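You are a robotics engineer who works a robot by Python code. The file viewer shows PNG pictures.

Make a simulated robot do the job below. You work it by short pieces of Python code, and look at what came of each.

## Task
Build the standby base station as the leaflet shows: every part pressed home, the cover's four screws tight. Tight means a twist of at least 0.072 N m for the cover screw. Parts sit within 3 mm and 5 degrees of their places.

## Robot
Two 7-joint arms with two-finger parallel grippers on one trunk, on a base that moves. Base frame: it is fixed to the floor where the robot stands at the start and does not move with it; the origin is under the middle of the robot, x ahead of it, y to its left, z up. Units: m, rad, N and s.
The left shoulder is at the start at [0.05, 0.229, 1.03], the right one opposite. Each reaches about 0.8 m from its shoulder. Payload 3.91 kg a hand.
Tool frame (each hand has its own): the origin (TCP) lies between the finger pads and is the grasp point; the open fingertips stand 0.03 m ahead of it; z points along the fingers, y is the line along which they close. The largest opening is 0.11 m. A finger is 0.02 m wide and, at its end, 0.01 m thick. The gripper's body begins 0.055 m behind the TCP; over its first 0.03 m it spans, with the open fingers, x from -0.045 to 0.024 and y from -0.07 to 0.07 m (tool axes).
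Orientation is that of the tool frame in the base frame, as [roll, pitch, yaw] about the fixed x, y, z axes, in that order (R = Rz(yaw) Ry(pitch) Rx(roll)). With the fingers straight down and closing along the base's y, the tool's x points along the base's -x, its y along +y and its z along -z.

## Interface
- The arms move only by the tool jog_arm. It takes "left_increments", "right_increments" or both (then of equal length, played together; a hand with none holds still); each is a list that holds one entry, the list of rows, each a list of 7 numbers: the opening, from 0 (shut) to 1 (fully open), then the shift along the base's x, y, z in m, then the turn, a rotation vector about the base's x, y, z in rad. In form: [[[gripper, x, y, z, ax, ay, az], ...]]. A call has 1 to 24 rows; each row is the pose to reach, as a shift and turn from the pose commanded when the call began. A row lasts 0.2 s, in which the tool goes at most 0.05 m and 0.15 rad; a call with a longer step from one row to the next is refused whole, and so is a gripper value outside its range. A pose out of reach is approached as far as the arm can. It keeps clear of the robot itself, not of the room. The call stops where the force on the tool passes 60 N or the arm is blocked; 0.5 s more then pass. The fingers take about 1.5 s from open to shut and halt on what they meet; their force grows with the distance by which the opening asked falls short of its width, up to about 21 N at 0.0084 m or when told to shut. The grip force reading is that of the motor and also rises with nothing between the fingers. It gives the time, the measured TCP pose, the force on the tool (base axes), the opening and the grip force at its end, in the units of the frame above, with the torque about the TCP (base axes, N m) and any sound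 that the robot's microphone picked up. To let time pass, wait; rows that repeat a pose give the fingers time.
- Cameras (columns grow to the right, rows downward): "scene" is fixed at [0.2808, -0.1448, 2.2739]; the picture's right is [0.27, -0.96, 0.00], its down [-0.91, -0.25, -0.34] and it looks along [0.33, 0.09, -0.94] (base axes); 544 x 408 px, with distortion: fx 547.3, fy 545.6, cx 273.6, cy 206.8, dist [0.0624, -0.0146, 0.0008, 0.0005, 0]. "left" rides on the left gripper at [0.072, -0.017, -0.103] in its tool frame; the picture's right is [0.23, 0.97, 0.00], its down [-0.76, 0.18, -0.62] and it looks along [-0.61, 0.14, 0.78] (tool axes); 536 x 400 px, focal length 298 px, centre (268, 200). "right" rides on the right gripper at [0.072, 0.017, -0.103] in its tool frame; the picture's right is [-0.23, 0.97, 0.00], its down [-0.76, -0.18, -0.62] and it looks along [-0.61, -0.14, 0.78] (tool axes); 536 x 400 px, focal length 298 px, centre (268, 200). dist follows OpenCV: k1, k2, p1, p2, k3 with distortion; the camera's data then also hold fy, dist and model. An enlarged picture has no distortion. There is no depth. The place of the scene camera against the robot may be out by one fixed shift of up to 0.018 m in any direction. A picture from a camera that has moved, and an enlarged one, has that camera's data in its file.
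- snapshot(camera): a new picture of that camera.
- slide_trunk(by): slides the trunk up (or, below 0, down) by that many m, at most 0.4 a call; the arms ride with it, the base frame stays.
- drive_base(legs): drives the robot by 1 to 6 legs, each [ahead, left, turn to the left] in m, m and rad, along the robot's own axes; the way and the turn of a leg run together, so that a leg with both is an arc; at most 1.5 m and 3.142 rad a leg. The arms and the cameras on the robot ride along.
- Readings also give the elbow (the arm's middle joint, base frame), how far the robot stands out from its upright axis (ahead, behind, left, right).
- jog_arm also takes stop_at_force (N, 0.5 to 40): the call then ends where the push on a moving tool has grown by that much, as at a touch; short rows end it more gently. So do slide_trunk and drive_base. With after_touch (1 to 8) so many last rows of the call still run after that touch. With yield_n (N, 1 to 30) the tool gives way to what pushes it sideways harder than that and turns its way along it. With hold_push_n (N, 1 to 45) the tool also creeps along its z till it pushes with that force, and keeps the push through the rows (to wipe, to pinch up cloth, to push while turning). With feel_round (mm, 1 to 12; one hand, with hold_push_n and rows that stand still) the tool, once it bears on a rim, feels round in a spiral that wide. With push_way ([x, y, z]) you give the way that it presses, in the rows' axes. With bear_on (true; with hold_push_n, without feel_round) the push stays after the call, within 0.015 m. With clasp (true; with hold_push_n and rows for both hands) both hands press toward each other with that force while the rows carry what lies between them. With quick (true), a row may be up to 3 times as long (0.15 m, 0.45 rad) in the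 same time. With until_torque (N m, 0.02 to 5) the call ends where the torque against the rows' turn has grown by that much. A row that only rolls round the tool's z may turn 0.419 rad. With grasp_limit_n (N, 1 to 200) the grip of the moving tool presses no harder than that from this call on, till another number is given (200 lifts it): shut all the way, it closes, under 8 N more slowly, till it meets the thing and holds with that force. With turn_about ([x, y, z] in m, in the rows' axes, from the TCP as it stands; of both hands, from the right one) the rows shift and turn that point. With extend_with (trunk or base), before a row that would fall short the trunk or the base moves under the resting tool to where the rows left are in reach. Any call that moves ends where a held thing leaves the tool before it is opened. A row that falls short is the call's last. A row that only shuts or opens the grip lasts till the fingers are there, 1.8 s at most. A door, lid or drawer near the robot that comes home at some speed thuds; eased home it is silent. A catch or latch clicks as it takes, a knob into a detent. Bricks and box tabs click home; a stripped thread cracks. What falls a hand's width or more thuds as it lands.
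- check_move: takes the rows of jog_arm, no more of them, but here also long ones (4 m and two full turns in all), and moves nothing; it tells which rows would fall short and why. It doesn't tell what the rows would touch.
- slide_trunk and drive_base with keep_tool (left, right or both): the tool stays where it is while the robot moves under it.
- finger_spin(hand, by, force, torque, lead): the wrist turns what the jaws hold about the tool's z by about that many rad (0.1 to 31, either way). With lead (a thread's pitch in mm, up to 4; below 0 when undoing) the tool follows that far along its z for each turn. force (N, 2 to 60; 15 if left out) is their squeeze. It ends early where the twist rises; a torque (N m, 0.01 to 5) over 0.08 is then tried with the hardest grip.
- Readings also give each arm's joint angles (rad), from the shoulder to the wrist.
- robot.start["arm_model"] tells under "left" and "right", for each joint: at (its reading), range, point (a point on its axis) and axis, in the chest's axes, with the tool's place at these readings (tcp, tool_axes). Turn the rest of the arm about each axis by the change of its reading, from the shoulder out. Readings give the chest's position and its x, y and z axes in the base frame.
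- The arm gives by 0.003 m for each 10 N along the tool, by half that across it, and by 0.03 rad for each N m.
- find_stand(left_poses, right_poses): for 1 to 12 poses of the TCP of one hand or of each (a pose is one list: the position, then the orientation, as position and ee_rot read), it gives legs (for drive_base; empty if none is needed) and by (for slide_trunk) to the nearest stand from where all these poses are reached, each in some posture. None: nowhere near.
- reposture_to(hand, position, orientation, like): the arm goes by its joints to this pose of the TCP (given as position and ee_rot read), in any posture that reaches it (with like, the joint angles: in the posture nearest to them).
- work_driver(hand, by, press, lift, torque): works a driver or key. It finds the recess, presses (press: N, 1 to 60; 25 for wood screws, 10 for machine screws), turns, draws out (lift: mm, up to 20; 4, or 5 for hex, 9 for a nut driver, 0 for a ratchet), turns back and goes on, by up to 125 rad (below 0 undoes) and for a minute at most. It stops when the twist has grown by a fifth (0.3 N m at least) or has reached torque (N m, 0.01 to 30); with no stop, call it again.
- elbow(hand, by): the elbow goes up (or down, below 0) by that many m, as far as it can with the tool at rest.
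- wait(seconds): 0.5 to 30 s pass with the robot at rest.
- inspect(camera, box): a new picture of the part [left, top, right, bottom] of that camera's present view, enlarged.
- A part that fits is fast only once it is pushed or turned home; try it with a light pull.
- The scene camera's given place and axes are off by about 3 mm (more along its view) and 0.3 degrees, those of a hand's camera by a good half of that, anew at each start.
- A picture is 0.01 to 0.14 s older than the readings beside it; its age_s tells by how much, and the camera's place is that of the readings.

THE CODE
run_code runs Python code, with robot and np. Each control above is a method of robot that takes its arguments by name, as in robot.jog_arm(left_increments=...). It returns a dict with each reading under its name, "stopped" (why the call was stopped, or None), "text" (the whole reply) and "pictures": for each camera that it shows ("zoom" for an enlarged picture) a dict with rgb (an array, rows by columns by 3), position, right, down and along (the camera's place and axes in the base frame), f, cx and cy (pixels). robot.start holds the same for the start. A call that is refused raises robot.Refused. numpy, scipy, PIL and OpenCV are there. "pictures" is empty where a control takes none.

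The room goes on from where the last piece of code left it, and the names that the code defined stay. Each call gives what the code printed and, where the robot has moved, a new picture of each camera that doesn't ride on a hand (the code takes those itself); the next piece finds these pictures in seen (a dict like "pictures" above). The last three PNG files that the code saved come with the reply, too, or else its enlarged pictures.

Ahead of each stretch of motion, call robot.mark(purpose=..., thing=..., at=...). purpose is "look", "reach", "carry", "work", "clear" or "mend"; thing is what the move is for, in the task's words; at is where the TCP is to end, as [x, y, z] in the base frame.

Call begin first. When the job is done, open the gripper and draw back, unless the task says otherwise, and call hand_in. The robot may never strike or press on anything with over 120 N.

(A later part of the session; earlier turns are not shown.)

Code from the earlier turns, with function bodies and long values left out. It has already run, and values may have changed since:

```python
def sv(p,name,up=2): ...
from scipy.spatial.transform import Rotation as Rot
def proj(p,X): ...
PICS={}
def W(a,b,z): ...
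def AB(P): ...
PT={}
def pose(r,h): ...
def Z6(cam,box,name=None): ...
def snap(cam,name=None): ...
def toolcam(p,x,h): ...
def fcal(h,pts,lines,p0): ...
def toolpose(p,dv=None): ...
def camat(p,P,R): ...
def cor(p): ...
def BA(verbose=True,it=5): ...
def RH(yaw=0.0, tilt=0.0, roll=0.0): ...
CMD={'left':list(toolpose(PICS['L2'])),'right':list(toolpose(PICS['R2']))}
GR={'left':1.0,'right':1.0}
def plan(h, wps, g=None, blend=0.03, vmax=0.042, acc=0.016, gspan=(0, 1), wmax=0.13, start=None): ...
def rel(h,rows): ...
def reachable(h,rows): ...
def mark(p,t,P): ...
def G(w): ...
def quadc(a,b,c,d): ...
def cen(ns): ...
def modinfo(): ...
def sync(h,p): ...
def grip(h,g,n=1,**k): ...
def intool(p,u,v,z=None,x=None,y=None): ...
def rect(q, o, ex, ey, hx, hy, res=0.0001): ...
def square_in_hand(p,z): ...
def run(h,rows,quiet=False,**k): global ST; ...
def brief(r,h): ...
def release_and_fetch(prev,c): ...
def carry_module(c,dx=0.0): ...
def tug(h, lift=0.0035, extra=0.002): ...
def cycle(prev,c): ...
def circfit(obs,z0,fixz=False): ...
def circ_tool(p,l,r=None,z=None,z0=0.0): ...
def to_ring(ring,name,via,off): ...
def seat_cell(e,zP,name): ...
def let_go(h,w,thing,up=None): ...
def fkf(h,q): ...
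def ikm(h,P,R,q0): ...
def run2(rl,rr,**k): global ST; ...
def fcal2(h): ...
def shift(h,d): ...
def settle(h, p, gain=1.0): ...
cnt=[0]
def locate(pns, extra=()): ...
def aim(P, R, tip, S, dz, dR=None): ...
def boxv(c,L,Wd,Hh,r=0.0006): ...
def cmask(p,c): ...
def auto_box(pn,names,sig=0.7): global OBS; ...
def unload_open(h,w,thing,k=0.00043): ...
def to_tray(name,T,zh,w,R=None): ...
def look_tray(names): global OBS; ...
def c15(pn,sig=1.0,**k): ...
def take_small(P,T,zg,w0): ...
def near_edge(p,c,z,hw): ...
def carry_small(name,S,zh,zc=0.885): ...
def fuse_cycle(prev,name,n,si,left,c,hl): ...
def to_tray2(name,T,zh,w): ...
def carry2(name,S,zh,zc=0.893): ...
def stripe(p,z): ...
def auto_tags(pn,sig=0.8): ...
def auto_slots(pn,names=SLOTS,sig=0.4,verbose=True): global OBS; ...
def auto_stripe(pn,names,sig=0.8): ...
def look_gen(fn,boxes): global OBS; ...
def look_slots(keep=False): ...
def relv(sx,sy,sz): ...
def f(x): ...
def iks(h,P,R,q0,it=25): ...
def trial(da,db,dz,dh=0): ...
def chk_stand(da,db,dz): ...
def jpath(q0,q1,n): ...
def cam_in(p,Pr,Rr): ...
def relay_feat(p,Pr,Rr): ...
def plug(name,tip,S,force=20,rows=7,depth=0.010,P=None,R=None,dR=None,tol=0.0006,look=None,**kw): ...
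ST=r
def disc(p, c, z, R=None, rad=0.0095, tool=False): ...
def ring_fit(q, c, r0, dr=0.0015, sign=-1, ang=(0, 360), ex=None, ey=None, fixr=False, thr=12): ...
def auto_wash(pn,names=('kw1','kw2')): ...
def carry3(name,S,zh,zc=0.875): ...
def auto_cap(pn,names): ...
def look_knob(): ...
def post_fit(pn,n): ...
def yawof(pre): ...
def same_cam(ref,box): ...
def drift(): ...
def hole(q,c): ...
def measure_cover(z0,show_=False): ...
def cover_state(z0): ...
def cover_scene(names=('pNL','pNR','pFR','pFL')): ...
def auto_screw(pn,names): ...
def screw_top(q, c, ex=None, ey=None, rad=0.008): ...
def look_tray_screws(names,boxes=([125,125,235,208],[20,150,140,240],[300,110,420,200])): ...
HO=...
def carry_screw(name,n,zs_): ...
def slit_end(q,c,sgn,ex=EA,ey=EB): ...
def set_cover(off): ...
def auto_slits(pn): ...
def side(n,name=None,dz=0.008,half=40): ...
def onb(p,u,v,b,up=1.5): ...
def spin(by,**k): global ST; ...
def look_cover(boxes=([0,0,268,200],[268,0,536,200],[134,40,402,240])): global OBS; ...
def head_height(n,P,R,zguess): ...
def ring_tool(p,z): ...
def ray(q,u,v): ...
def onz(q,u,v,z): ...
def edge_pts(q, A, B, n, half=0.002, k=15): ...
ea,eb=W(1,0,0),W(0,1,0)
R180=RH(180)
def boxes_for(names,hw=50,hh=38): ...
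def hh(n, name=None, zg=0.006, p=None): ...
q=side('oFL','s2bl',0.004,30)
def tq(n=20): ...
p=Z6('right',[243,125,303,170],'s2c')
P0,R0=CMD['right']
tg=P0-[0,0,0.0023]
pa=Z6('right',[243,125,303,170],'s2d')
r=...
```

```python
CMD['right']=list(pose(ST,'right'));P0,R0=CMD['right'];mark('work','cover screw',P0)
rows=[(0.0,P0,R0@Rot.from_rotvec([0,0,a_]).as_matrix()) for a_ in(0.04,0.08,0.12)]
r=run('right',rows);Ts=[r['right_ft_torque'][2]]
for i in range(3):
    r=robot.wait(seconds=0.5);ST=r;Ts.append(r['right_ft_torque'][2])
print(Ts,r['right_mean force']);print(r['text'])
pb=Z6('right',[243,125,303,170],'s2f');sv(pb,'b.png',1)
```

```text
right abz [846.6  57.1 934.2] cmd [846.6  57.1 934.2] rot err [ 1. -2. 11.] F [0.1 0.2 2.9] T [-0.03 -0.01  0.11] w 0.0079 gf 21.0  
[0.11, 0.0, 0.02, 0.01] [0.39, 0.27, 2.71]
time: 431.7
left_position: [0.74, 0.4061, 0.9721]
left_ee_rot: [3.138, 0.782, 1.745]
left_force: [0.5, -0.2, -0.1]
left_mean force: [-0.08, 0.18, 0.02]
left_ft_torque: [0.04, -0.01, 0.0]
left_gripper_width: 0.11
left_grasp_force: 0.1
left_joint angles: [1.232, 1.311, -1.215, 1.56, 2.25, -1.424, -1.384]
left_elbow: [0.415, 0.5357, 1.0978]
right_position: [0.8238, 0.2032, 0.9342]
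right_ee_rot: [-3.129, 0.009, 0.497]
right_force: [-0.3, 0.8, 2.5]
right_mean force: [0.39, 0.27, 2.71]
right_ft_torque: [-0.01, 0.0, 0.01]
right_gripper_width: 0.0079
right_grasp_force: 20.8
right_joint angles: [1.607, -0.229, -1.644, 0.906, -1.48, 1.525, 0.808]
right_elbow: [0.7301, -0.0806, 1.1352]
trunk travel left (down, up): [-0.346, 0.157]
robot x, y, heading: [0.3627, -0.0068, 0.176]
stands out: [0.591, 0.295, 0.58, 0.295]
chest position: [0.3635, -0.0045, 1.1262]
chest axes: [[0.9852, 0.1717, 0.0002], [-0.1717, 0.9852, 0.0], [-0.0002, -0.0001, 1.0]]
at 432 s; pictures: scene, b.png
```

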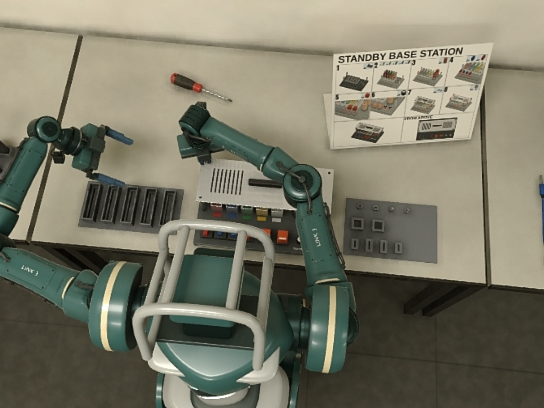

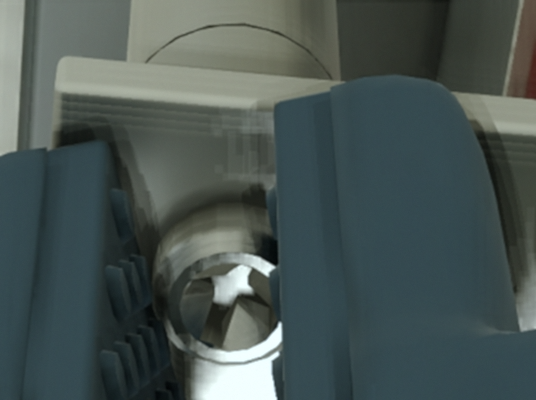

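```python
def leave_to_screw(wn,zc=0.975):
    P0,R0=CMD['right'];a,b,z=AB(P0);T=AB(PT[wn]);mark('clear','cover screw',W(a,b,z+0.03))
    r=run('right',[(G(0.016),P0+[0,0,0.0005],R0)],quiet=True)
    assert r['right_gripper_width']>0.0125,r['right_gripper_width']
    mark('reach','cover screw',W(T[0],T[1],0.824))
    rows=plan('right',[(W(a,b,zc),None),(W(T[0],T[1],0.955),R180),(W(T[0],T[1],0.843),R180)],g=G(0.022),blend=[0.022,0.07],vmax=0.044,acc=0.013,gspan=(0.1,0.8))
    print(len(rows),[tuple(np.round(AB(r_[1])*1000).astype(int)) for r_ in rows[::2]])
    return run('right',rows)
r=leave_to_screw('wC')
bx,p=boxes_for(['wC','wD']);P,R=look_tray_screws(['wC','wD'],bx);sv(PICS['v%d_0'%cnt[0]],'a.png',1)
off=cover_scene()
q=side('oFL','s2gl',0.002,25);sv(q,'b.png',1)
q=side('oNL','s2hl',0.0,25);sv(q,'c.png',1)
```

```text
19 [(np.int64(847), np.int64(57), np.int64(941)), (np.int64(845), np.int64(35), np.int64(974)), (np.int64(837), np.int64(-47), np.int64(971)), (np.int64(830), np.int64(-130), np.int64(968)), (np.int64(823), np.int64(-214), np.int64(965)), (np.int64(815), np.int64(-297), np.int64(962)), (np.int64(808), np.int64(-381), np.int64(958)), (np.int64(801), np.int64(-456), np.int64(936)), (np.int64(800), np.int64(-472), np.int64(868)), (np.int64(800), np.int64(-472), np.int64(843))]
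right abz [ 800.2 -471.1  842.2] cmd [ 799.8 -471.8  843. ] rot err [ 5.  4. -1.] F [-0.2 -0.8 -0.1] T [-0.02 -0.03 -0.01] w 0.0222 gf 0.0  
wC 1.12 wD 0.63 ['wC', 'wD'] seen [ 800.08 -471.82  841.87] rot [   -5.4     7.4 -3141.5] n 2 rms 1.19 sd [0.19 0.09 0.36]
{'pNL': array([-0.91, -0.77]), 'pFR': array([-1.05, -1.19])}
at 437 s; pictures: scene, a.png, b.png, c.png
```

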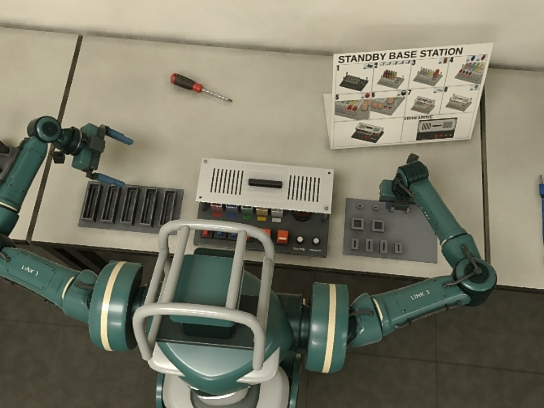

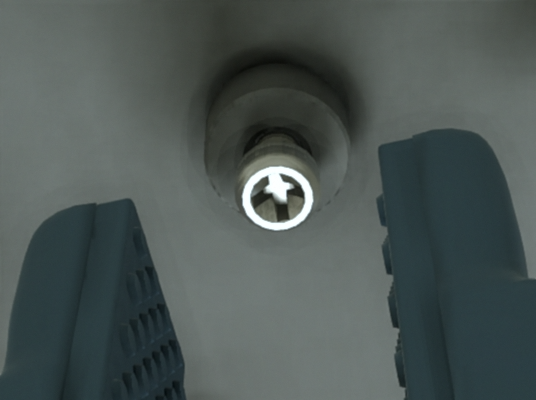

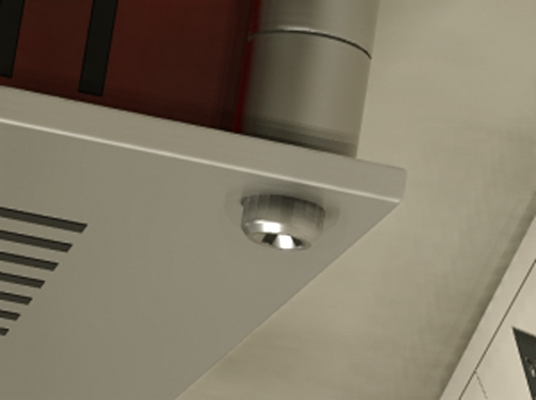

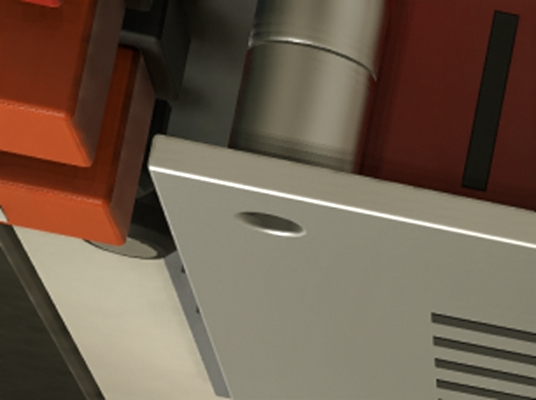

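```python
print([ (k,PICS[k]['rgb'].shape) for k in PICS if PICS[k].get('cam')=='scene'][-12:])
print([k for k in PT if not k.startswith('sl')])
sr=Z6('scene',[275,155,365,223]);sl=Z6('scene',[160,150,250,218]);sk=Z6('scene',[260,205,350,273],'knobs_now')
from PIL import Image, ImageDraw
ims=[]
for s_,ns in((sl,('pNL','pFL')),(sr,('pNR','pFR'))):
    q=cor(s_)
    for n in ns:
        h_={'pFL':0.0072,'pNR':0.0085}.get(n,0.0035);u,v=proj(q,PT[n]+[0,0,h_]);im=Image.fromarray(s_['rgb']).transform((360,360),Image.AFFINE,(1/6,0,u+0.5-30,0,1/6,v+0.5-30),Image.BICUBIC);d=ImageDraw.Draw(im)
        for rr in(0.0033,0.0046):
            c=proj(q,PT[n]+[0,0,h_]+rr*np.array([[np.cos(t),np.sin(t),0] for t in np.linspace(0,6.3,40)]));d.line([((x-u+30)*6,(y-v+30)*6) for x,y in c],fill=(255,0,0))
        ims.append(np.array(im))
Image.fromarray(np.vstack([np.hstack(ims[:2]),np.hstack(ims[2:])])).save('a.png');sv(sk,'b.png',2)
e2=side('oNL','eNL2',0.0,45)
for nm in('eNL','eNL2'):
    q=cor(PICS[nm]);C=AB(PT['pNL']);o=AB(q['position']);vd=(C-o)*[1,1,0];vd/=np.linalg.norm(vd);n_=W(-vd[1],vd[0],0);cs=[]
    for sg in(-1,1):
        e=edge_pts(q,PT['pNL']+sg*0.007*n_-[0,0,0.006],PT['pNL']+sg*0.007*n_-[0,0,0.012],n_,half=0.002);cs.append(np.median([(x[0]-PT['pNL'])@n_ for x in e]))
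    e=edge_pts(q,W(C[0]-0.012,C[1]-0.004,0.90235),W(C[0]-0.012,C[1]+0.004,0.90235),ea,half=0.003)
    print(nm,'n',np.round(AB(n_),2),'post edges',np.round(np.array(cs)*1000,2),'cover near edge',round((np.median([AB(x[0])[0] for x in e])-C[0])*1000,2))
```

```text
[('zt', (410, 544, 3)), ('zm', (410, 544, 3)), ('zc', (410, 544, 3)), ('zd', (410, 544, 3)), ('S0', (408, 544, 3)), ('sd_r', (410, 544, 3)), ('sd_r2', (410, 544, 3)), ('sd_r3', (410, 544, 3)), ('sc3', (410, 544, 3)), ('sc4', (410, 544, 3)), ('leaf8', (410, 544, 3)), ('drv', (410, 544, 3))]
['eA', 'eB', 'f1f', 'f1n', 'f2f', 'f2n', 'f3f', 'f3n', 'f4f', 'f4n', 'fA', 'fB', 'fC', 'fD', 'gfl', 'gfr', 'gnl', 'gnr', 'gq', 'k1', 'k2', 'kA', 'kB', 'pFL', 'pFR', 'pNL', 'pNR', 'r1l', 'r1n', 'r1r', 'r2l', 'r2n', 'r2r', 'rfl', 'rfr', 'rkFR', 'rkNR', 'rnl', 'rnr', 'rq', 's1fl', 's1fr', 's1nl', 's1nr', 's2fl', 's2fr', 's2nl', 's4fl', 's4fr', 's4nl', 's4nr', 's5fl', 's5fr', 's5nl', 's5nr', 't1', 't2', 't3', 't4', 't5', 'trFL', 'trNL', 'trNR', 'wA', 'wB', 'wC', 'wD', 'yfr', 'ynl', 'c1', 'bfl', 'bfr', 'bnl', 'bnr', 'bq', 'hFL', 'hFR', 'hNL', 'hNR', 's2nr', 's3fr', 'wfl', 'wfr', 'wnl', 'wnr', 'wq', 'yfl', 'ynr', 'yq', 's3fl', 'hAnl', 'hAnr', 'hBnl', 'hBnr', 'hCnl', 'hCnr', 'hDfl', 'hDnl', 'hDnr', 'jAnl', 'jAnr', 'jBnl', 'e1', 'kw1', 'kw2', 'e2', 'kc1', 'gL', 'gR', 'u1f', 'u1n', 'u8f', 'u8n', 'oNL', 'oNR', 'oFL', 'oFR']
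eNL n [ 0.99 -0.11  0.  ] post edges [-7.27  6.65] cover near edge -13.42
eNL2 n [ 0.99 -0.12  0.  ] post edges [-6.39  7.49] cover near edge -13.49
at 437 s; pictures: a.png, b.png
```

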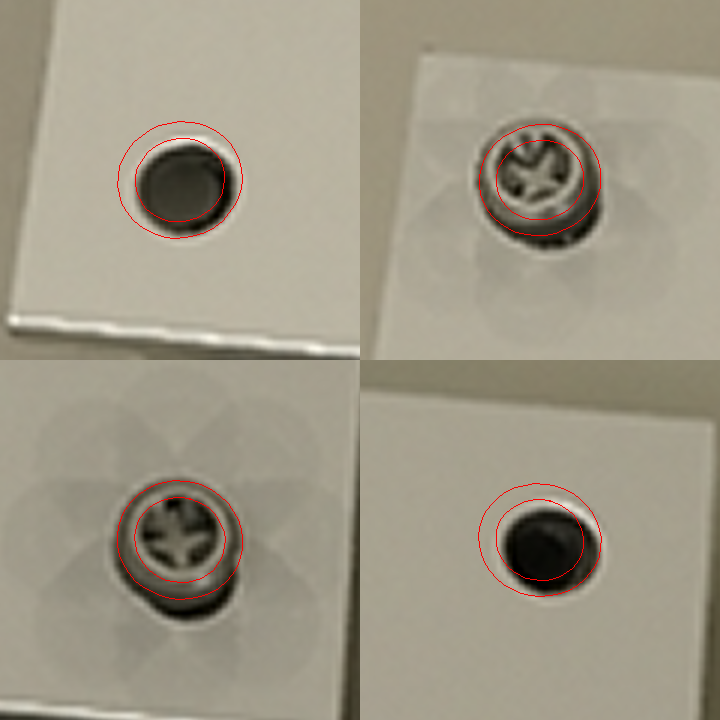

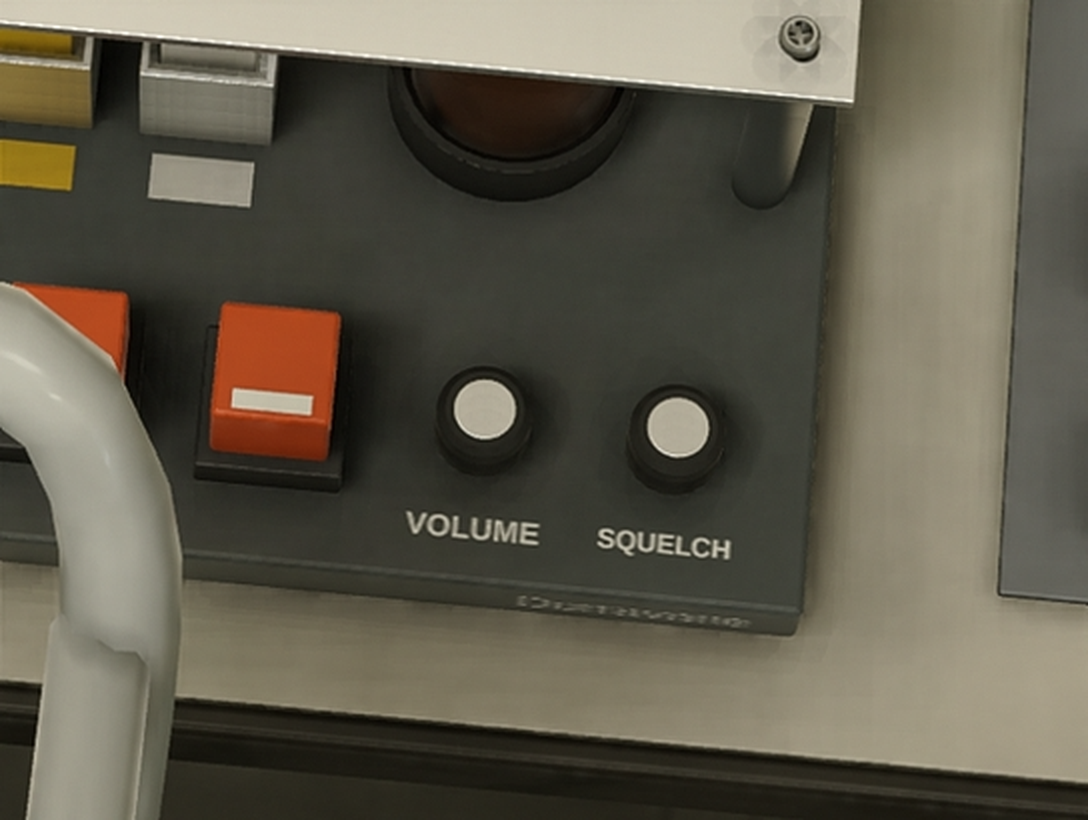

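```python
p=snap('right');sv(p,'a.png',2)
def post_axis(q,n,z0=0.006,z1=0.014):
    C=AB(PT[n]);o=AB(q['position']);vd=(C-o)*[1,1,0];vd/=np.linalg.norm(vd);n_=W(-vd[1],vd[0],0);cs=[];sds=[]
    for sg in(-1,1):
        e=edge_pts(q,PT[n]+sg*0.007*n_-[0,0,z0],PT[n]+sg*0.007*n_-[0,0,z1],n_,half=0.002);v=[(x[0]-PT[n])@n_ for x in e];cs.append(np.median(v));sds.append(np.std(v))
    return n_,np.array(cs),np.array(sds)
q0=side('oNL','eNL3',-0.004,33);q=cor(q0);n_,cs,sds=post_axis(q,'pNL');print('NL post',np.round(AB(n_),2),cs*1000,sds*1000)
im=Image.fromarray(q0['rgb']).resize((1072,800),Image.BICUBIC);d=ImageDraw.Draw(im)
A=PT['pNL']+n_*cs.mean()
for off_ in(-0.007,0,0.007,-0.0033,0.0033):
    c=proj(q,np.array([A+n_*off_+[0,0,z] for z in((-0.02,0.008) if abs(off_)!=0.0033 else(0.002,0.005))]));d.line([(x*2+0.5,y*2+0.5) for x,y in c],fill=(255,0,0))
im.save('b.png')
q0=side('oFL','eFL3',-0.004,33);q=cor(q0);n_,cs,sds=post_axis(q,'pFL');print('FL post',np.round(AB(n_),2),cs*1000,sds*1000)
im=Image.fromarray(q0['rgb']).resize((1072,800),Image.BICUBIC);d=ImageDraw.Draw(im)
A=PT['pFL']+n_*cs.mean()
for off_ in(-0.007,0,0.007,-0.00455,0.00455):
    c=proj(q,np.array([A+n_*off_+[0,0,z] for z in((-0.02,0.008) if abs(off_)!=0.00455 else(0.0035,0.0072))]));d.line([(x*2+0.5,y*2+0.5) for x,y in c],fill=(255,0,0))
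im.save('c.png')
```

```text
NL post [ 0.99 -0.12  0.  ] [-6.3638  6.351 ] [0.1144 0.1708]
FL post [0.98 0.19 0.  ] [-5.0725  7.3776] [0.3592 0.3158]
at 437 s; pictures: a.png, b.png, c.png
```

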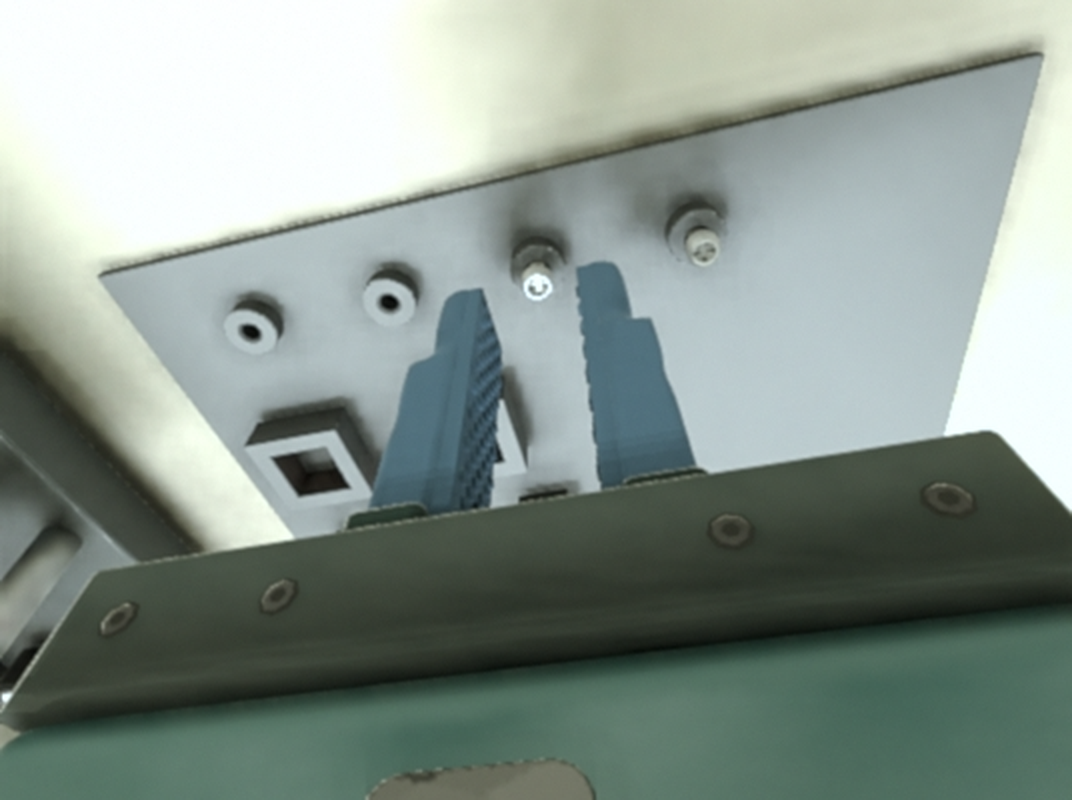

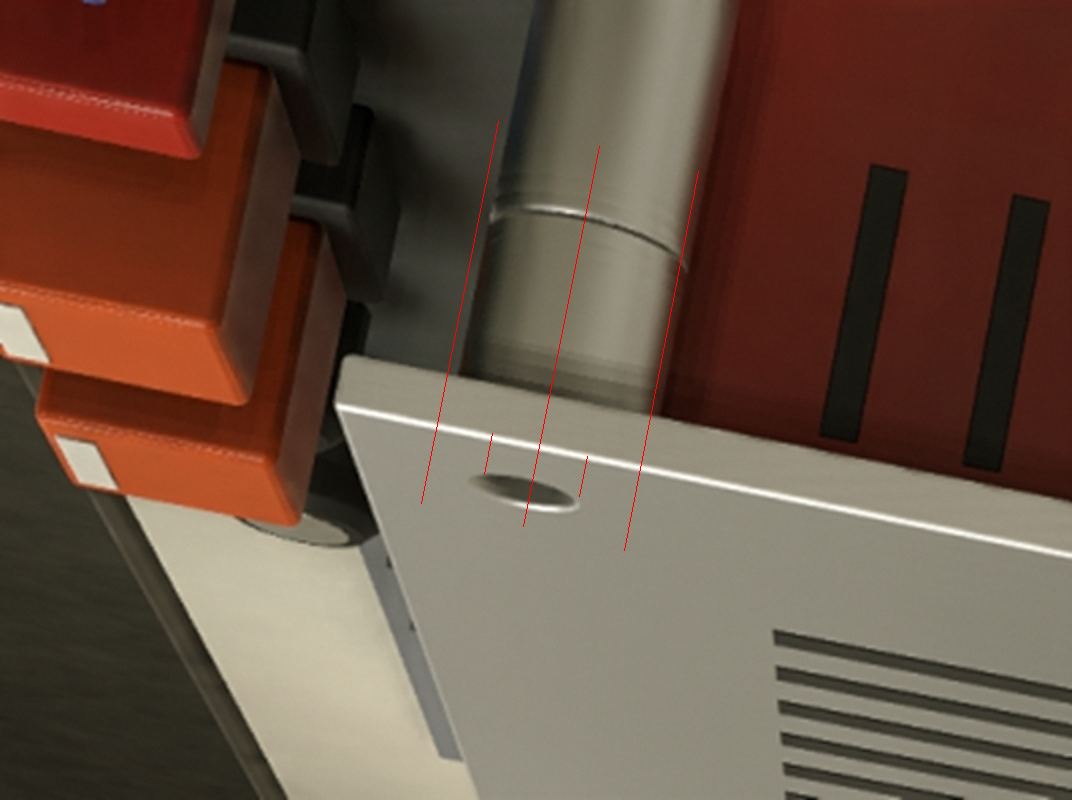

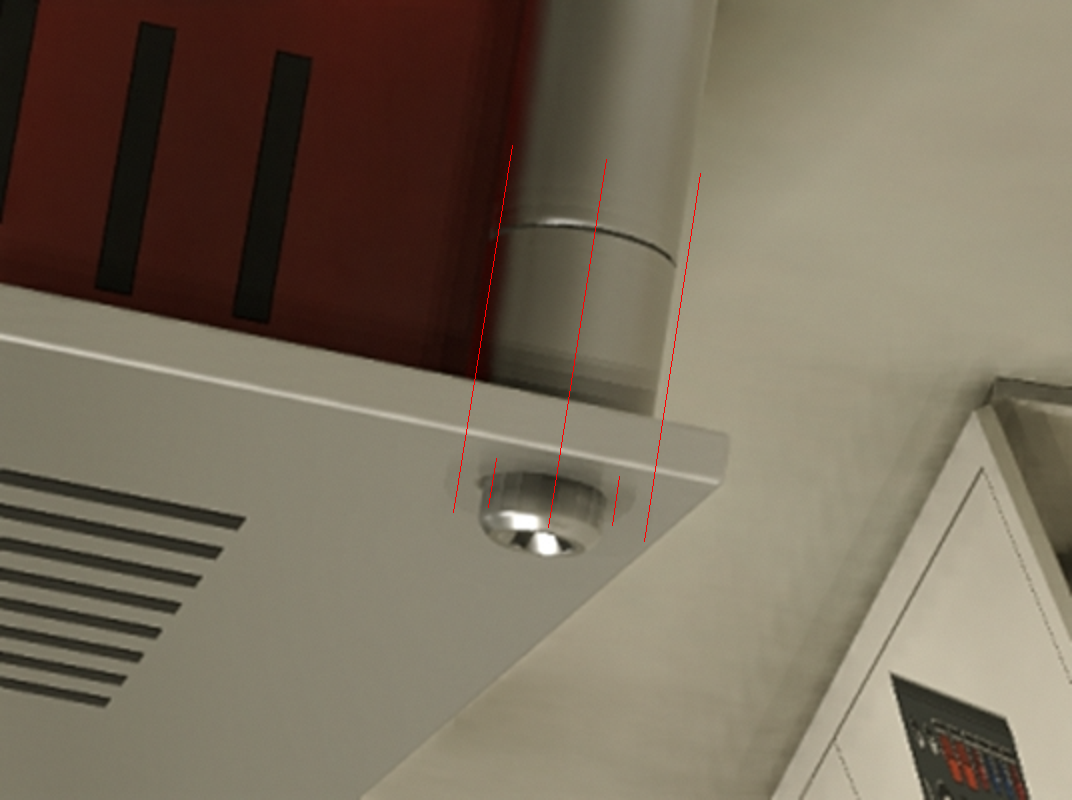

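```python
set_cover(off)
HO['pNL']=PT['oNL']+W(0.00055,0.00045,0);HO['pFR']=PT['oFR']+W(0.00055,0.00055,0)
print(np.round(AB(HO['pNL'])*1000,2),np.round(AB(HO['pFR'])*1000,2))
r,zg,Rg=take_small(P,AB(PT['wC']),0.824,0.016)
p=Z6('right',[223,100,313,188],'gC');sv(p,'a.png',1);zs_=zg-PT['wC'][2];print(zs_)
assert 0.007<r['right_gripper_width']<0.0095
r=carry_screw('cover screw','pNL',zs_)
P,R=look_cover()
p=Z6('right',[223,100,313,188],'hC');sv(p,'b.png',1)
q=side('oNL','hCl',0.006,40);sv(q,'c.png',1)
tip=[0,0,zs_+0.0176];S=AB(HO['pNL']);d=aim(P,R,tip,S,0);print(np.round(AB(d)*1000,2))
```

```text
cover [ 793.38 -111.85  902.35] -0.64
[742.03  56.6  902.35] [ 845.76 -279.22  902.35]
move [ -0.3   0.  -17.9]
right abz [ 799.3 -473.2  825.5] cmd [ 799.5 -471.7  825.1] rot err [ 3.  4. -1.] F [-0.2 -0.2 -0.4] T [ 0.01 -0.    0.02] w 0.0083 gf 21.2  
grasp [ 800.3 -474.5  825.9] z used 825.0
0.026391571194050445
right abz [742.4  56.6 952. ] cmd [742.   56.6 951.4] rot err [ 3.  4. -1.] F [ 0.6 -0.3  0.5] T [-0.02  0.02 -0.01] w 0.0082 gf 21.5  
seen [743.99  56.75 951.6 ] rot [   4.8   -4.5 3140.6] n 2 rms 1.31 sd [0.26 0.16 0.58]
[-1.83 -0.28 -5.25]
at 443 s; pictures: scene, a.png, b.png, c.png
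```

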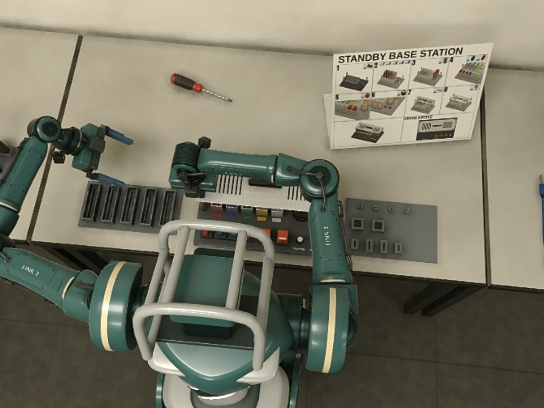

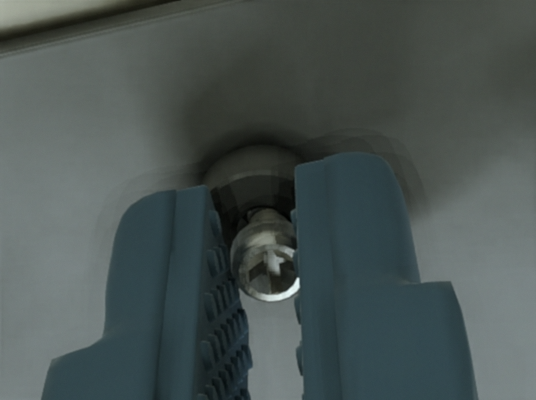

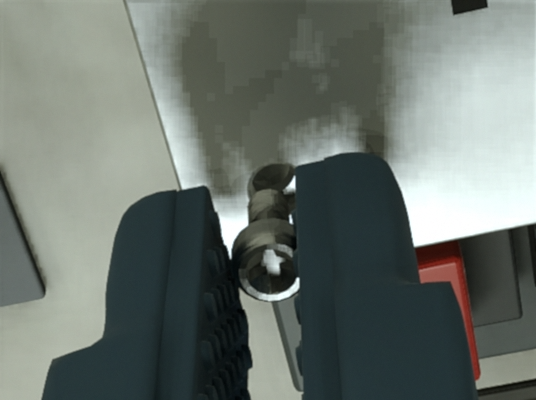

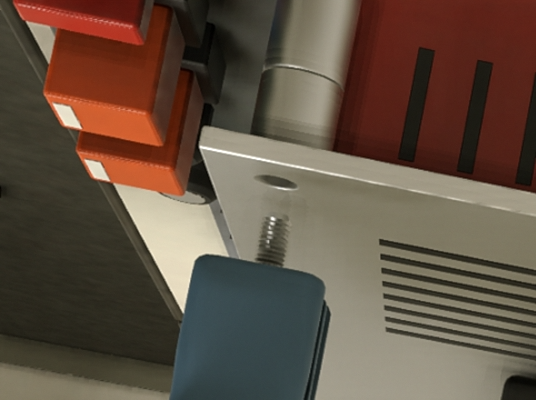

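```python
q0=side('oNL','hCl2',0.004,24);q=cor(q0)
im=Image.fromarray(q0['rgb']).resize((1072,800),Image.BICUBIC);d_=ImageDraw.Draw(im)
h=hole(q,PT['oNL']);print(h and (np.round(AB(h[0])*1000,2),h[1:]))
A=h[0] if h else PT['oNL']
for off_ in(-0.0033,0,0.0033):
    c=proj(q,np.array([A+ea*off_+[0,0,z] for z in(0,0.014)]));d_.line([(x*2+0.5,y*2+0.5) for x,y in c],fill=(255,0,0))
for z in np.arange(0,0.0141,0.002):
    c=proj(q,np.array([A+ea*o_+[0,0,z] for o_ in(-0.0045,-0.0033)]));d_.line([(x*2+0.5,y*2+0.5) for x,y in c],fill=(255,255,0))
im.save('a.png')
p=Z6('right',[243,120,303,165],'hC2');sv(p,'b.png',2)
```

```text
None
at 443 s; pictures: a.png, b.png
```

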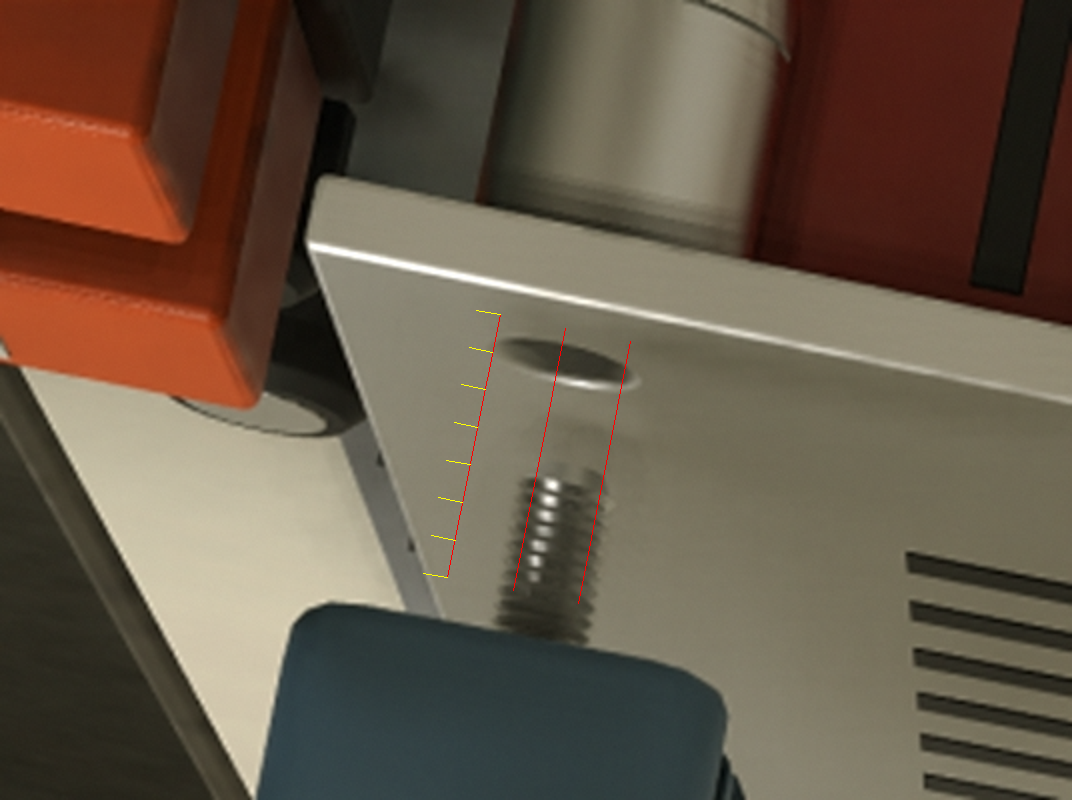

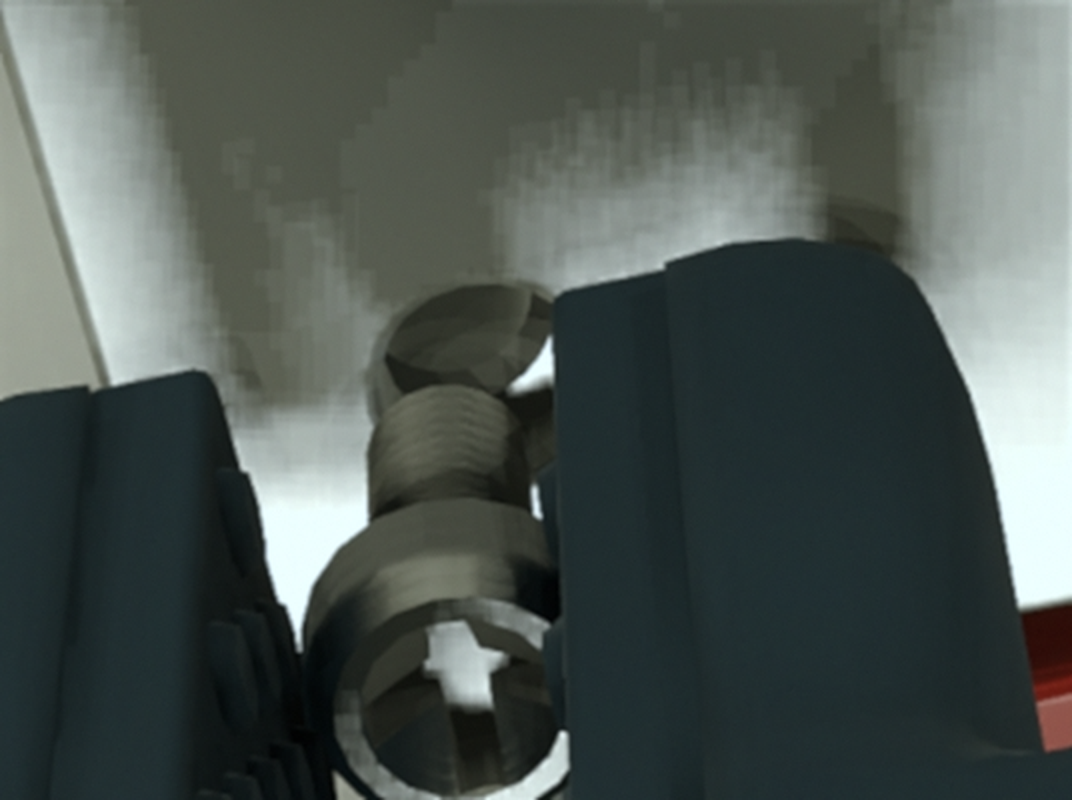

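```python
tg=CMD['right'][0]+W(-0.0006,-0.0002,-0.0085);mark('work','cover screw',tg-[0,0,0.006])
r=run('right',plan('right',[(CMD['right'][0]+W(-0.0006,-0.0002,-0.003),None),(tg,None)],blend=0.002,acc=0.003),stop_at_force=5)
if not r['stopped']:
    r=run('right',[(0.0,CMD['right'][0],CMD['right'][1])]*10,hold_push_n=3.5);print(r['right_mean force'] if 'right_mean force' in r else '')
p=Z6('right',[223,100,313,188],'iC');sv(p,'a.png',1)
q=side('oNL','iCl',0.004,33);sv(q,'b.png',1)
print('tips over cover',(toolpose(p)[0][2]-0.93235)*1000)
```

```text
right abz [740.9  57.2 942.5] cmd [741.4  56.4 942.9] rot err [ 3.  4. -1.] F [-0.2 -0.6  0.7] T [ 0.04  0.02 -0.01] w 0.0082 gf 20.4  
right abz [742.7  57.9 936. ] cmd [741.4  56.4 935.3] rot err [5. 2. 1.] F [0.  3.  2.4] T [ 0.07 -0.02 -0.05] w 0.0082 gf 20.4  
[0.58, 0.7, 1.69]
tips over cover 4.18452092159749
at 447 s; pictures: scene, a.png, b.png
```

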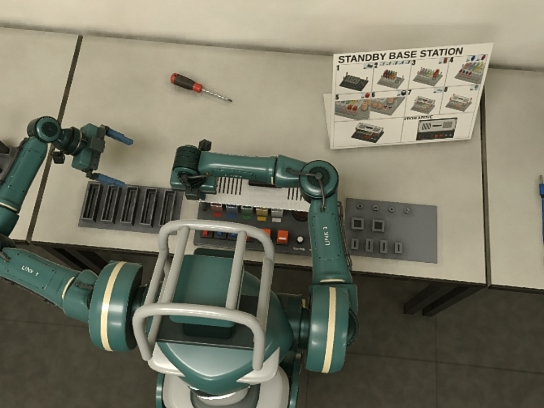

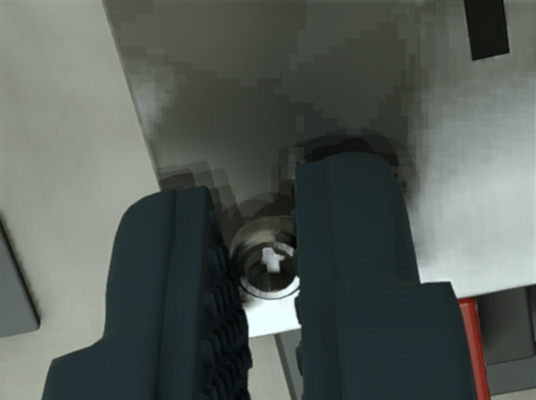

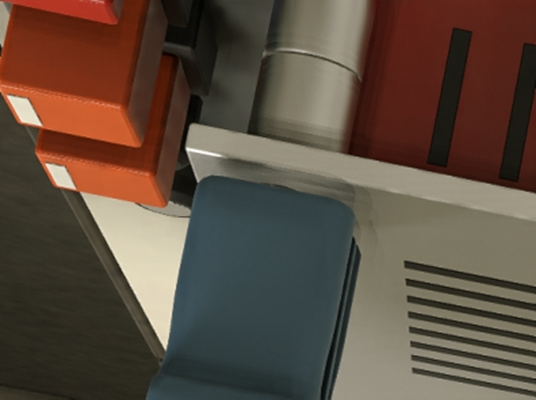

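```python
mark('work','cover screw',pose(ST,'right')[0]-[0,0,0.0025])
r=spin(31,force=15,lead=0.4);print(r['text'][-420:])
p=hh('NL','s3a',zg=0.004);sv(p,'a.png',1)
q=side('oNL','s3al',0.004,33);sv(q,'b.png',1)
off=cover_scene(('pFR',))
```

```text
right abz [743.1  56.5 935.2] cmd [743.1  56.5 935.2] rot err [0. 0. 0.] F [ 0.  -0.9  0.4] T [-0.02 -0.03  0.  ] w 0.0155 gf 0.1  ['fingers rolled: 19.897', 'strokes: 7']
yaw [-0.001 -0.     2.081] t 507.9
55
right_grasp_force: 0.1
right_joint angles: [1.667, -0.119, -1.676, 1.424, -1.459, 1.47, 2.592]
right_elbow: [0.7421, -0.1147, 1.1522]
trunk travel left (down, up): [-0.345, 0.158]
robot x, y, heading: [0.3627, -0.0068, 0.176]
stands out: [0.512, 0.295, 0.58, 0.295]
chest position: [0.3635, -0.004, 1.1242]
chest axes: [[0.9852, 0.1717, 0.0], [-0.1717, 0.9852, 0.0], [0.0, 0.0, 1.0]]
fingers rolled: 19.897
strokes: 7
NL score 1.28 slope [-0.17  0.57] edge 729.09 +- 0.55 head top by edge -2.62 by axis 3.69 tips 2.41
{}
at 508 s; pictures: scene, a.png, b.png
```

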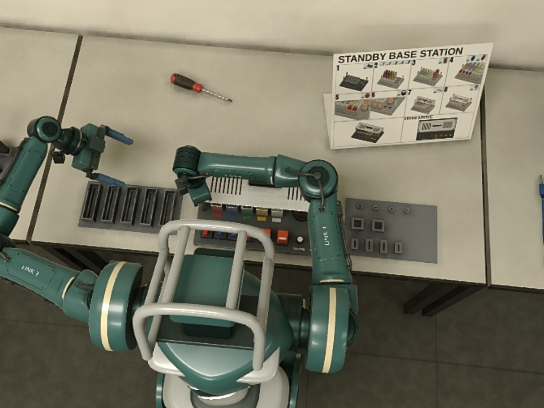

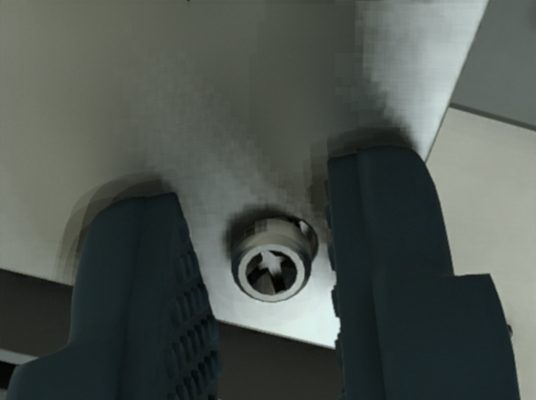

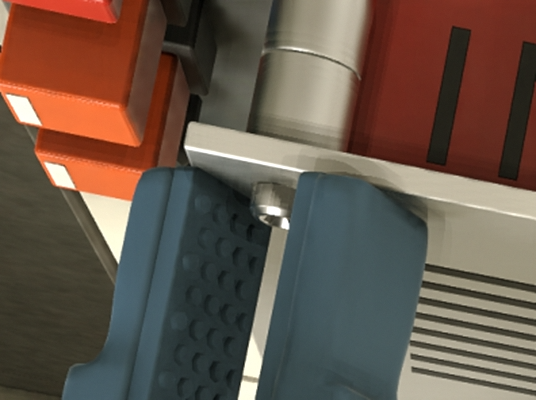

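```python
mark('work','cover screw',pose(ST,'right')[0]-[0,0,0.0014])
r=spin(18.85,force=15,lead=0.6);print(r['text'][-300:])
p=Z6('right',[243,125,303,170],'s3b');sv(p,'a.png',1)
for z in(0.027,0.028,0.029): print(z,ring_tool(p,z))
q=side('oNL','s3bl',0.004,25);sv(q,'b.png',1);print('tips',(toolpose(p)[0][2]-0.93235)*1000,r['right_joint angles'])
```

```text
right abz [743.1  56.6 935.3] cmd [743.1  56.6 935.3] rot err [0. 0. 0.] F [ 1.  -0.4 -0.7] T [ 0.03 -0.02  0.01] w 0.0153 gf 0.0 STOP it turns too hard, or the strokes slip, at about 0.08 N m ['fingers rolled: 6.51', 'strokes: 5', 'stopped: it turns too hard, or the strokes slip, at about 0.08 N m']
yaw [-0.005  0.005 -1.527] t 545.7
bot x, y, heading: [0.3627, -0.0068, 0.176]
stands out: [0.512, 0.295, 0.58, 0.295]
chest position: [0.3635, -0.004, 1.1242]
chest axes: [[0.9852, 0.1717, 0.0], [-0.1717, 0.9852, 0.0], [0.0, 0.0, 1.0]]
fingers rolled: 6.51
strokes: 5
stopped: it turns too hard, or the strokes slip, at about 0.08 N m
0.027 [([0.16, -0.07, 27.0], np.float64(2.851), np.float64(0.84)), ([0.12, -0.09, 27.0], np.float64(3.626), np.float64(0.36))]
0.028 [([-0.42, -0.2, 28.0], np.float64(2.872), np.float64(0.83)), ([-0.43, -0.22, 28.0], np.float64(3.645), np.float64(0.36))]
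0.029 [([-1.0, -0.33, 29.0], np.float64(2.894), np.float64(0.83)), ([-1.02, -0.35, 29.0], np.float64(3.676), np.float64(0.36))]
tips 2.4840407457376035 [1.616, -0.115, -1.621, 1.419, -1.513, 1.522, -0.084]
at 546 s; pictures: scene, a.png, b.png
```

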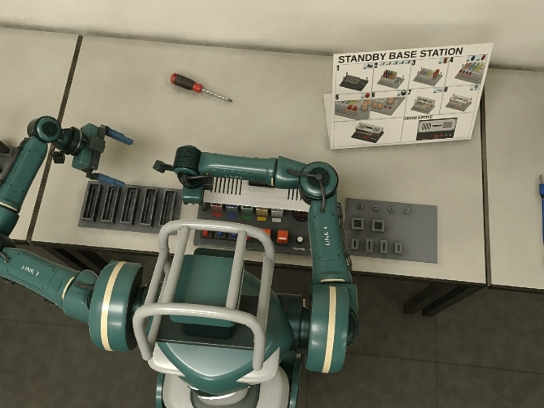

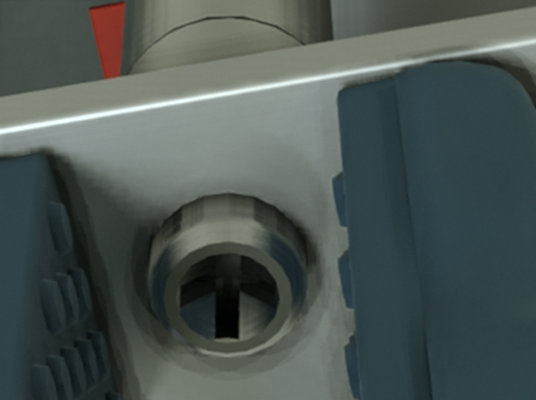

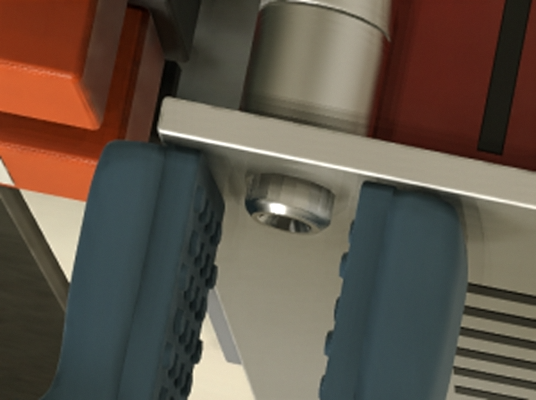

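```python
def last_twist(n,tag,dz=0.0,tq_=0.11,step=0.06,nrows=14):
    P0,R0=CMD['right'];tg=P0+[0,0,dz];mark('work','cover screw',tg)
    if GR['right']>0: r=run('right',([(GR['right'],tg,R0)] if dz else [])+[(0.0,tg,R0)])
    pa=Z6('right',[243,125,303,170],tag+'0')
    rows=[(0.0,tg,R0@Rot.from_rotvec([0,0,step*k]).as_matrix()) for k in range(1,nrows+1)]
    r=run('right',rows,until_torque=tq_)
    if r['stopped']: CMD['right']=list(pose(r,'right'))
    pb=Z6('right',[243,125,303,170],tag+'1')
    print('rolled',np.round(Rot.from_matrix(R0.T@pose(r,'right')[1]).as_rotvec(),3),r['stopped'])
    Image.fromarray(np.hstack([pa['rgb'],pb['rgb']])).save('a.png');return r
r=last_twist('NL','s3t')
q=side('oNL','s3tl',0.004,25);sv(q,'b.png',1)
```

```text
right abz [743.1  56.6 935.3] cmd [743.1  56.6 935.3] rot err [0. 0. 0.] F [-0.2 -0.3 -0.1] T [-0.03 -0.   -0.01] w 0.008 gf 21.1  
right abz [742.9  56.7 935.2] cmd [743.1  56.6 935.3] rot err [-5. -0.  5.] F [-1.9  0.6  0.3] T [-0.02  0.    0.04] w 0.008 gf 20.9  
rolled [-0.002 -0.005  0.835] None
at 551 s; pictures: scene, a.png, b.png
```

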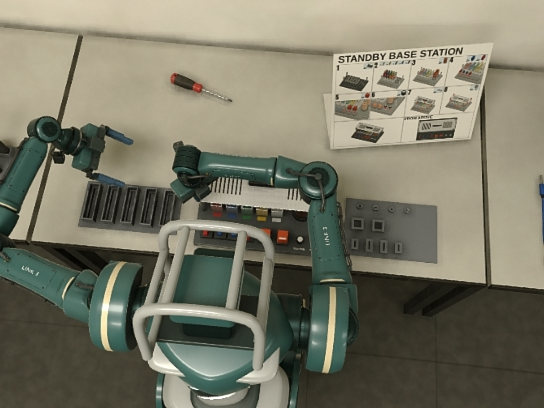

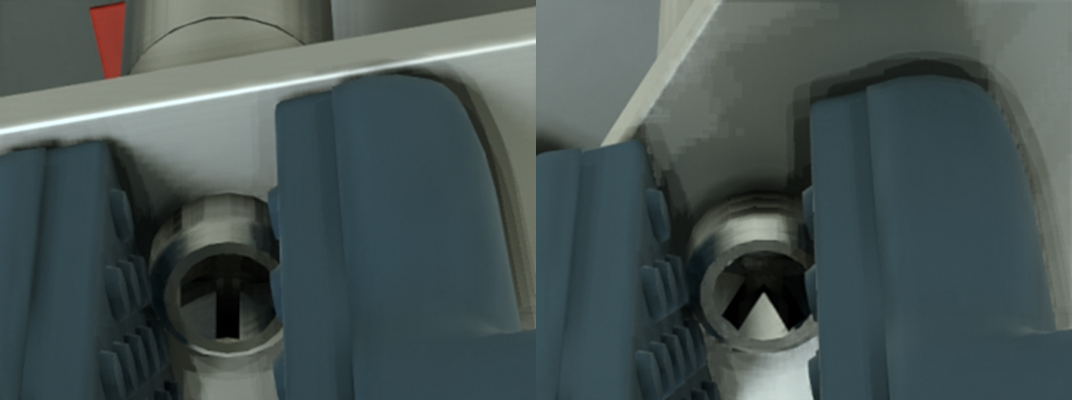

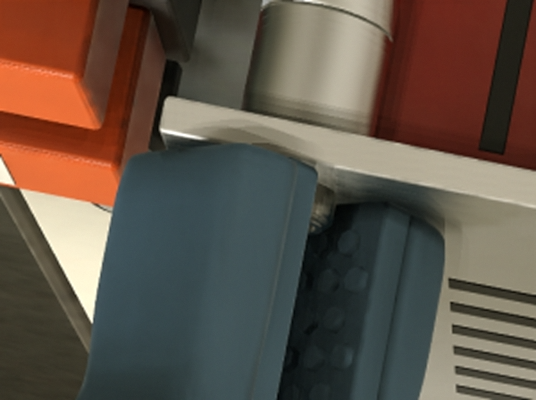

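```python
r=last_twist('NL','s3u',tq_=0.085,step=0.05,nrows=6);print(r['text'][-200:])
```

```text
right abz [743.4  56.9 935.2] cmd [743.1  56.6 935.3] rot err [ 3. -1.  2.] F [0.  0.  0.6] T [0.01 0.04 0.02] w 0.0079 gf 20.8  
rolled [0.002 0.002 0.298] None
ot x, y, heading: [0.3627, -0.0068, 0.176]
stands out: [0.512, 0.295, 0.58, 0.295]
chest position: [0.3635, -0.004, 1.1242]
chest axes: [[0.9852, 0.1717, 0.0], [-0.1717, 0.9852, 0.0], [0.0, 0.0, 1.0]]
at 552 s; pictures: scene, a.png
```

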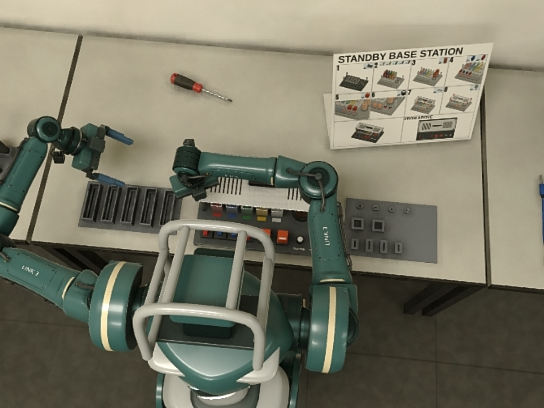

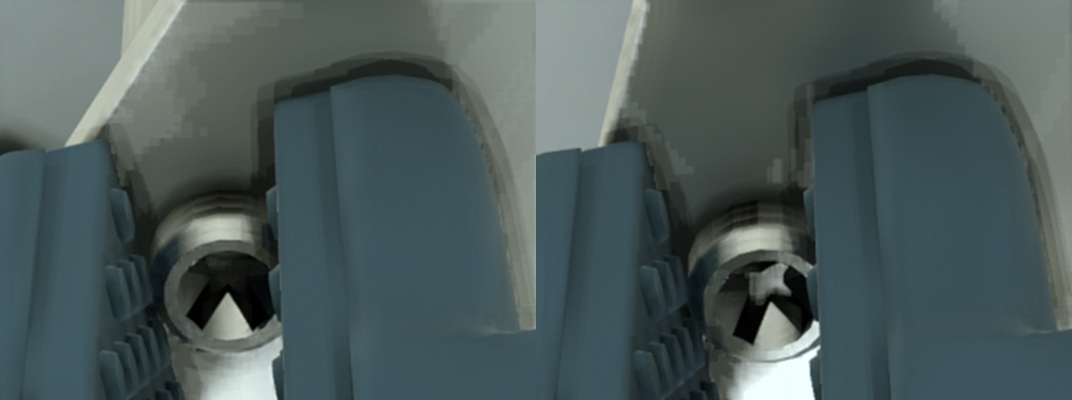

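```python
r=leave_to_screw('wD')
bx,p=boxes_for(['wD']);P,R=look_tray_screws(['wD'],bx);sv(PICS['v%d_0'%cnt[0]],'a.png',1)
off=cover_scene(('pFR',))
sv(snap('left'),'b.png',2)
sr=Z6('scene',[275,155,365,223]);sl=Z6('scene',[160,150,250,218])
def four(name='c.png',hs={}):
    sr=Z6('scene',[275,155,365,223]);sl=Z6('scene',[160,150,250,218]);ims=[]
    for s_,ns in((sl,('pFL',)),(sr,('pFR',)),(sl,('pNL',)),(sr,('pNR',))):
        q=cor(s_)
        for n in ns:
            h_=hs.get(n,0.0072);u,v=proj(q,PT[n]+[0,0,h_]);im=Image.fromarray(s_['rgb']).transform((480,480),Image.AFFINE,(1/6,0,u+0.5-40,0,1/6,v+0.5-40),Image.BICUBIC);d=ImageDraw.Draw(im)
            c=proj(q,PT[n]+[0,0,0.0035]+np.array([W(x*0.012,y*0.012,0) for x,y in((1,1),(1,-1),(-1,-1),(-1,1),(1,1))]));d.line([((x-u+40)*6,(y-v+40)*6) for x,y in c],fill=(255,0,0))
            ims.append(np.array(im))
    Image.fromarray(np.vstack([np.hstack(ims[:2]),np.hstack(ims[2:])])).save(name)
four()
```

```text
20 [(np.int64(743), np.int64(57), np.int64(942)), (np.int64(745), np.int64(34), np.int64(974)), (np.int64(754), np.int64(-49), np.int64(971)), (np.int64(762), np.int64(-132), np.int64(968)), (np.int64(770), np.int64(-216), np.int64(965)), (np.int64(778), np.int64(-300), np.int64(963)), (np.int64(787), np.int64(-383), np.int64(960)), (np.int64(794), np.int64(-462), np.int64(956)), (np.int64(800), np.int64(-516), np.int64(900)), (np.int64(800), np.int64(-517), np.int64(849))]
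right abz [ 798.7 -517.1  841.4] cmd [ 799.9 -516.6  843. ] rot err [ 3. -2. -2.] F [ 0.3  0.5 -0.3] T [-0.03  0.01 -0.01] w 0.022 gf 0.0  
wD 1.13 ['wD'] seen [ 799.7  -517.34  841.59] rot [  -3.1   -3.8 3139.4] n 1 rms 0.85 sd [0.3  0.11 0.56]
{'pFR': array([-1.04, -1.19])}
at 558 s; pictures: scene, a.png, b.png, c.png
```

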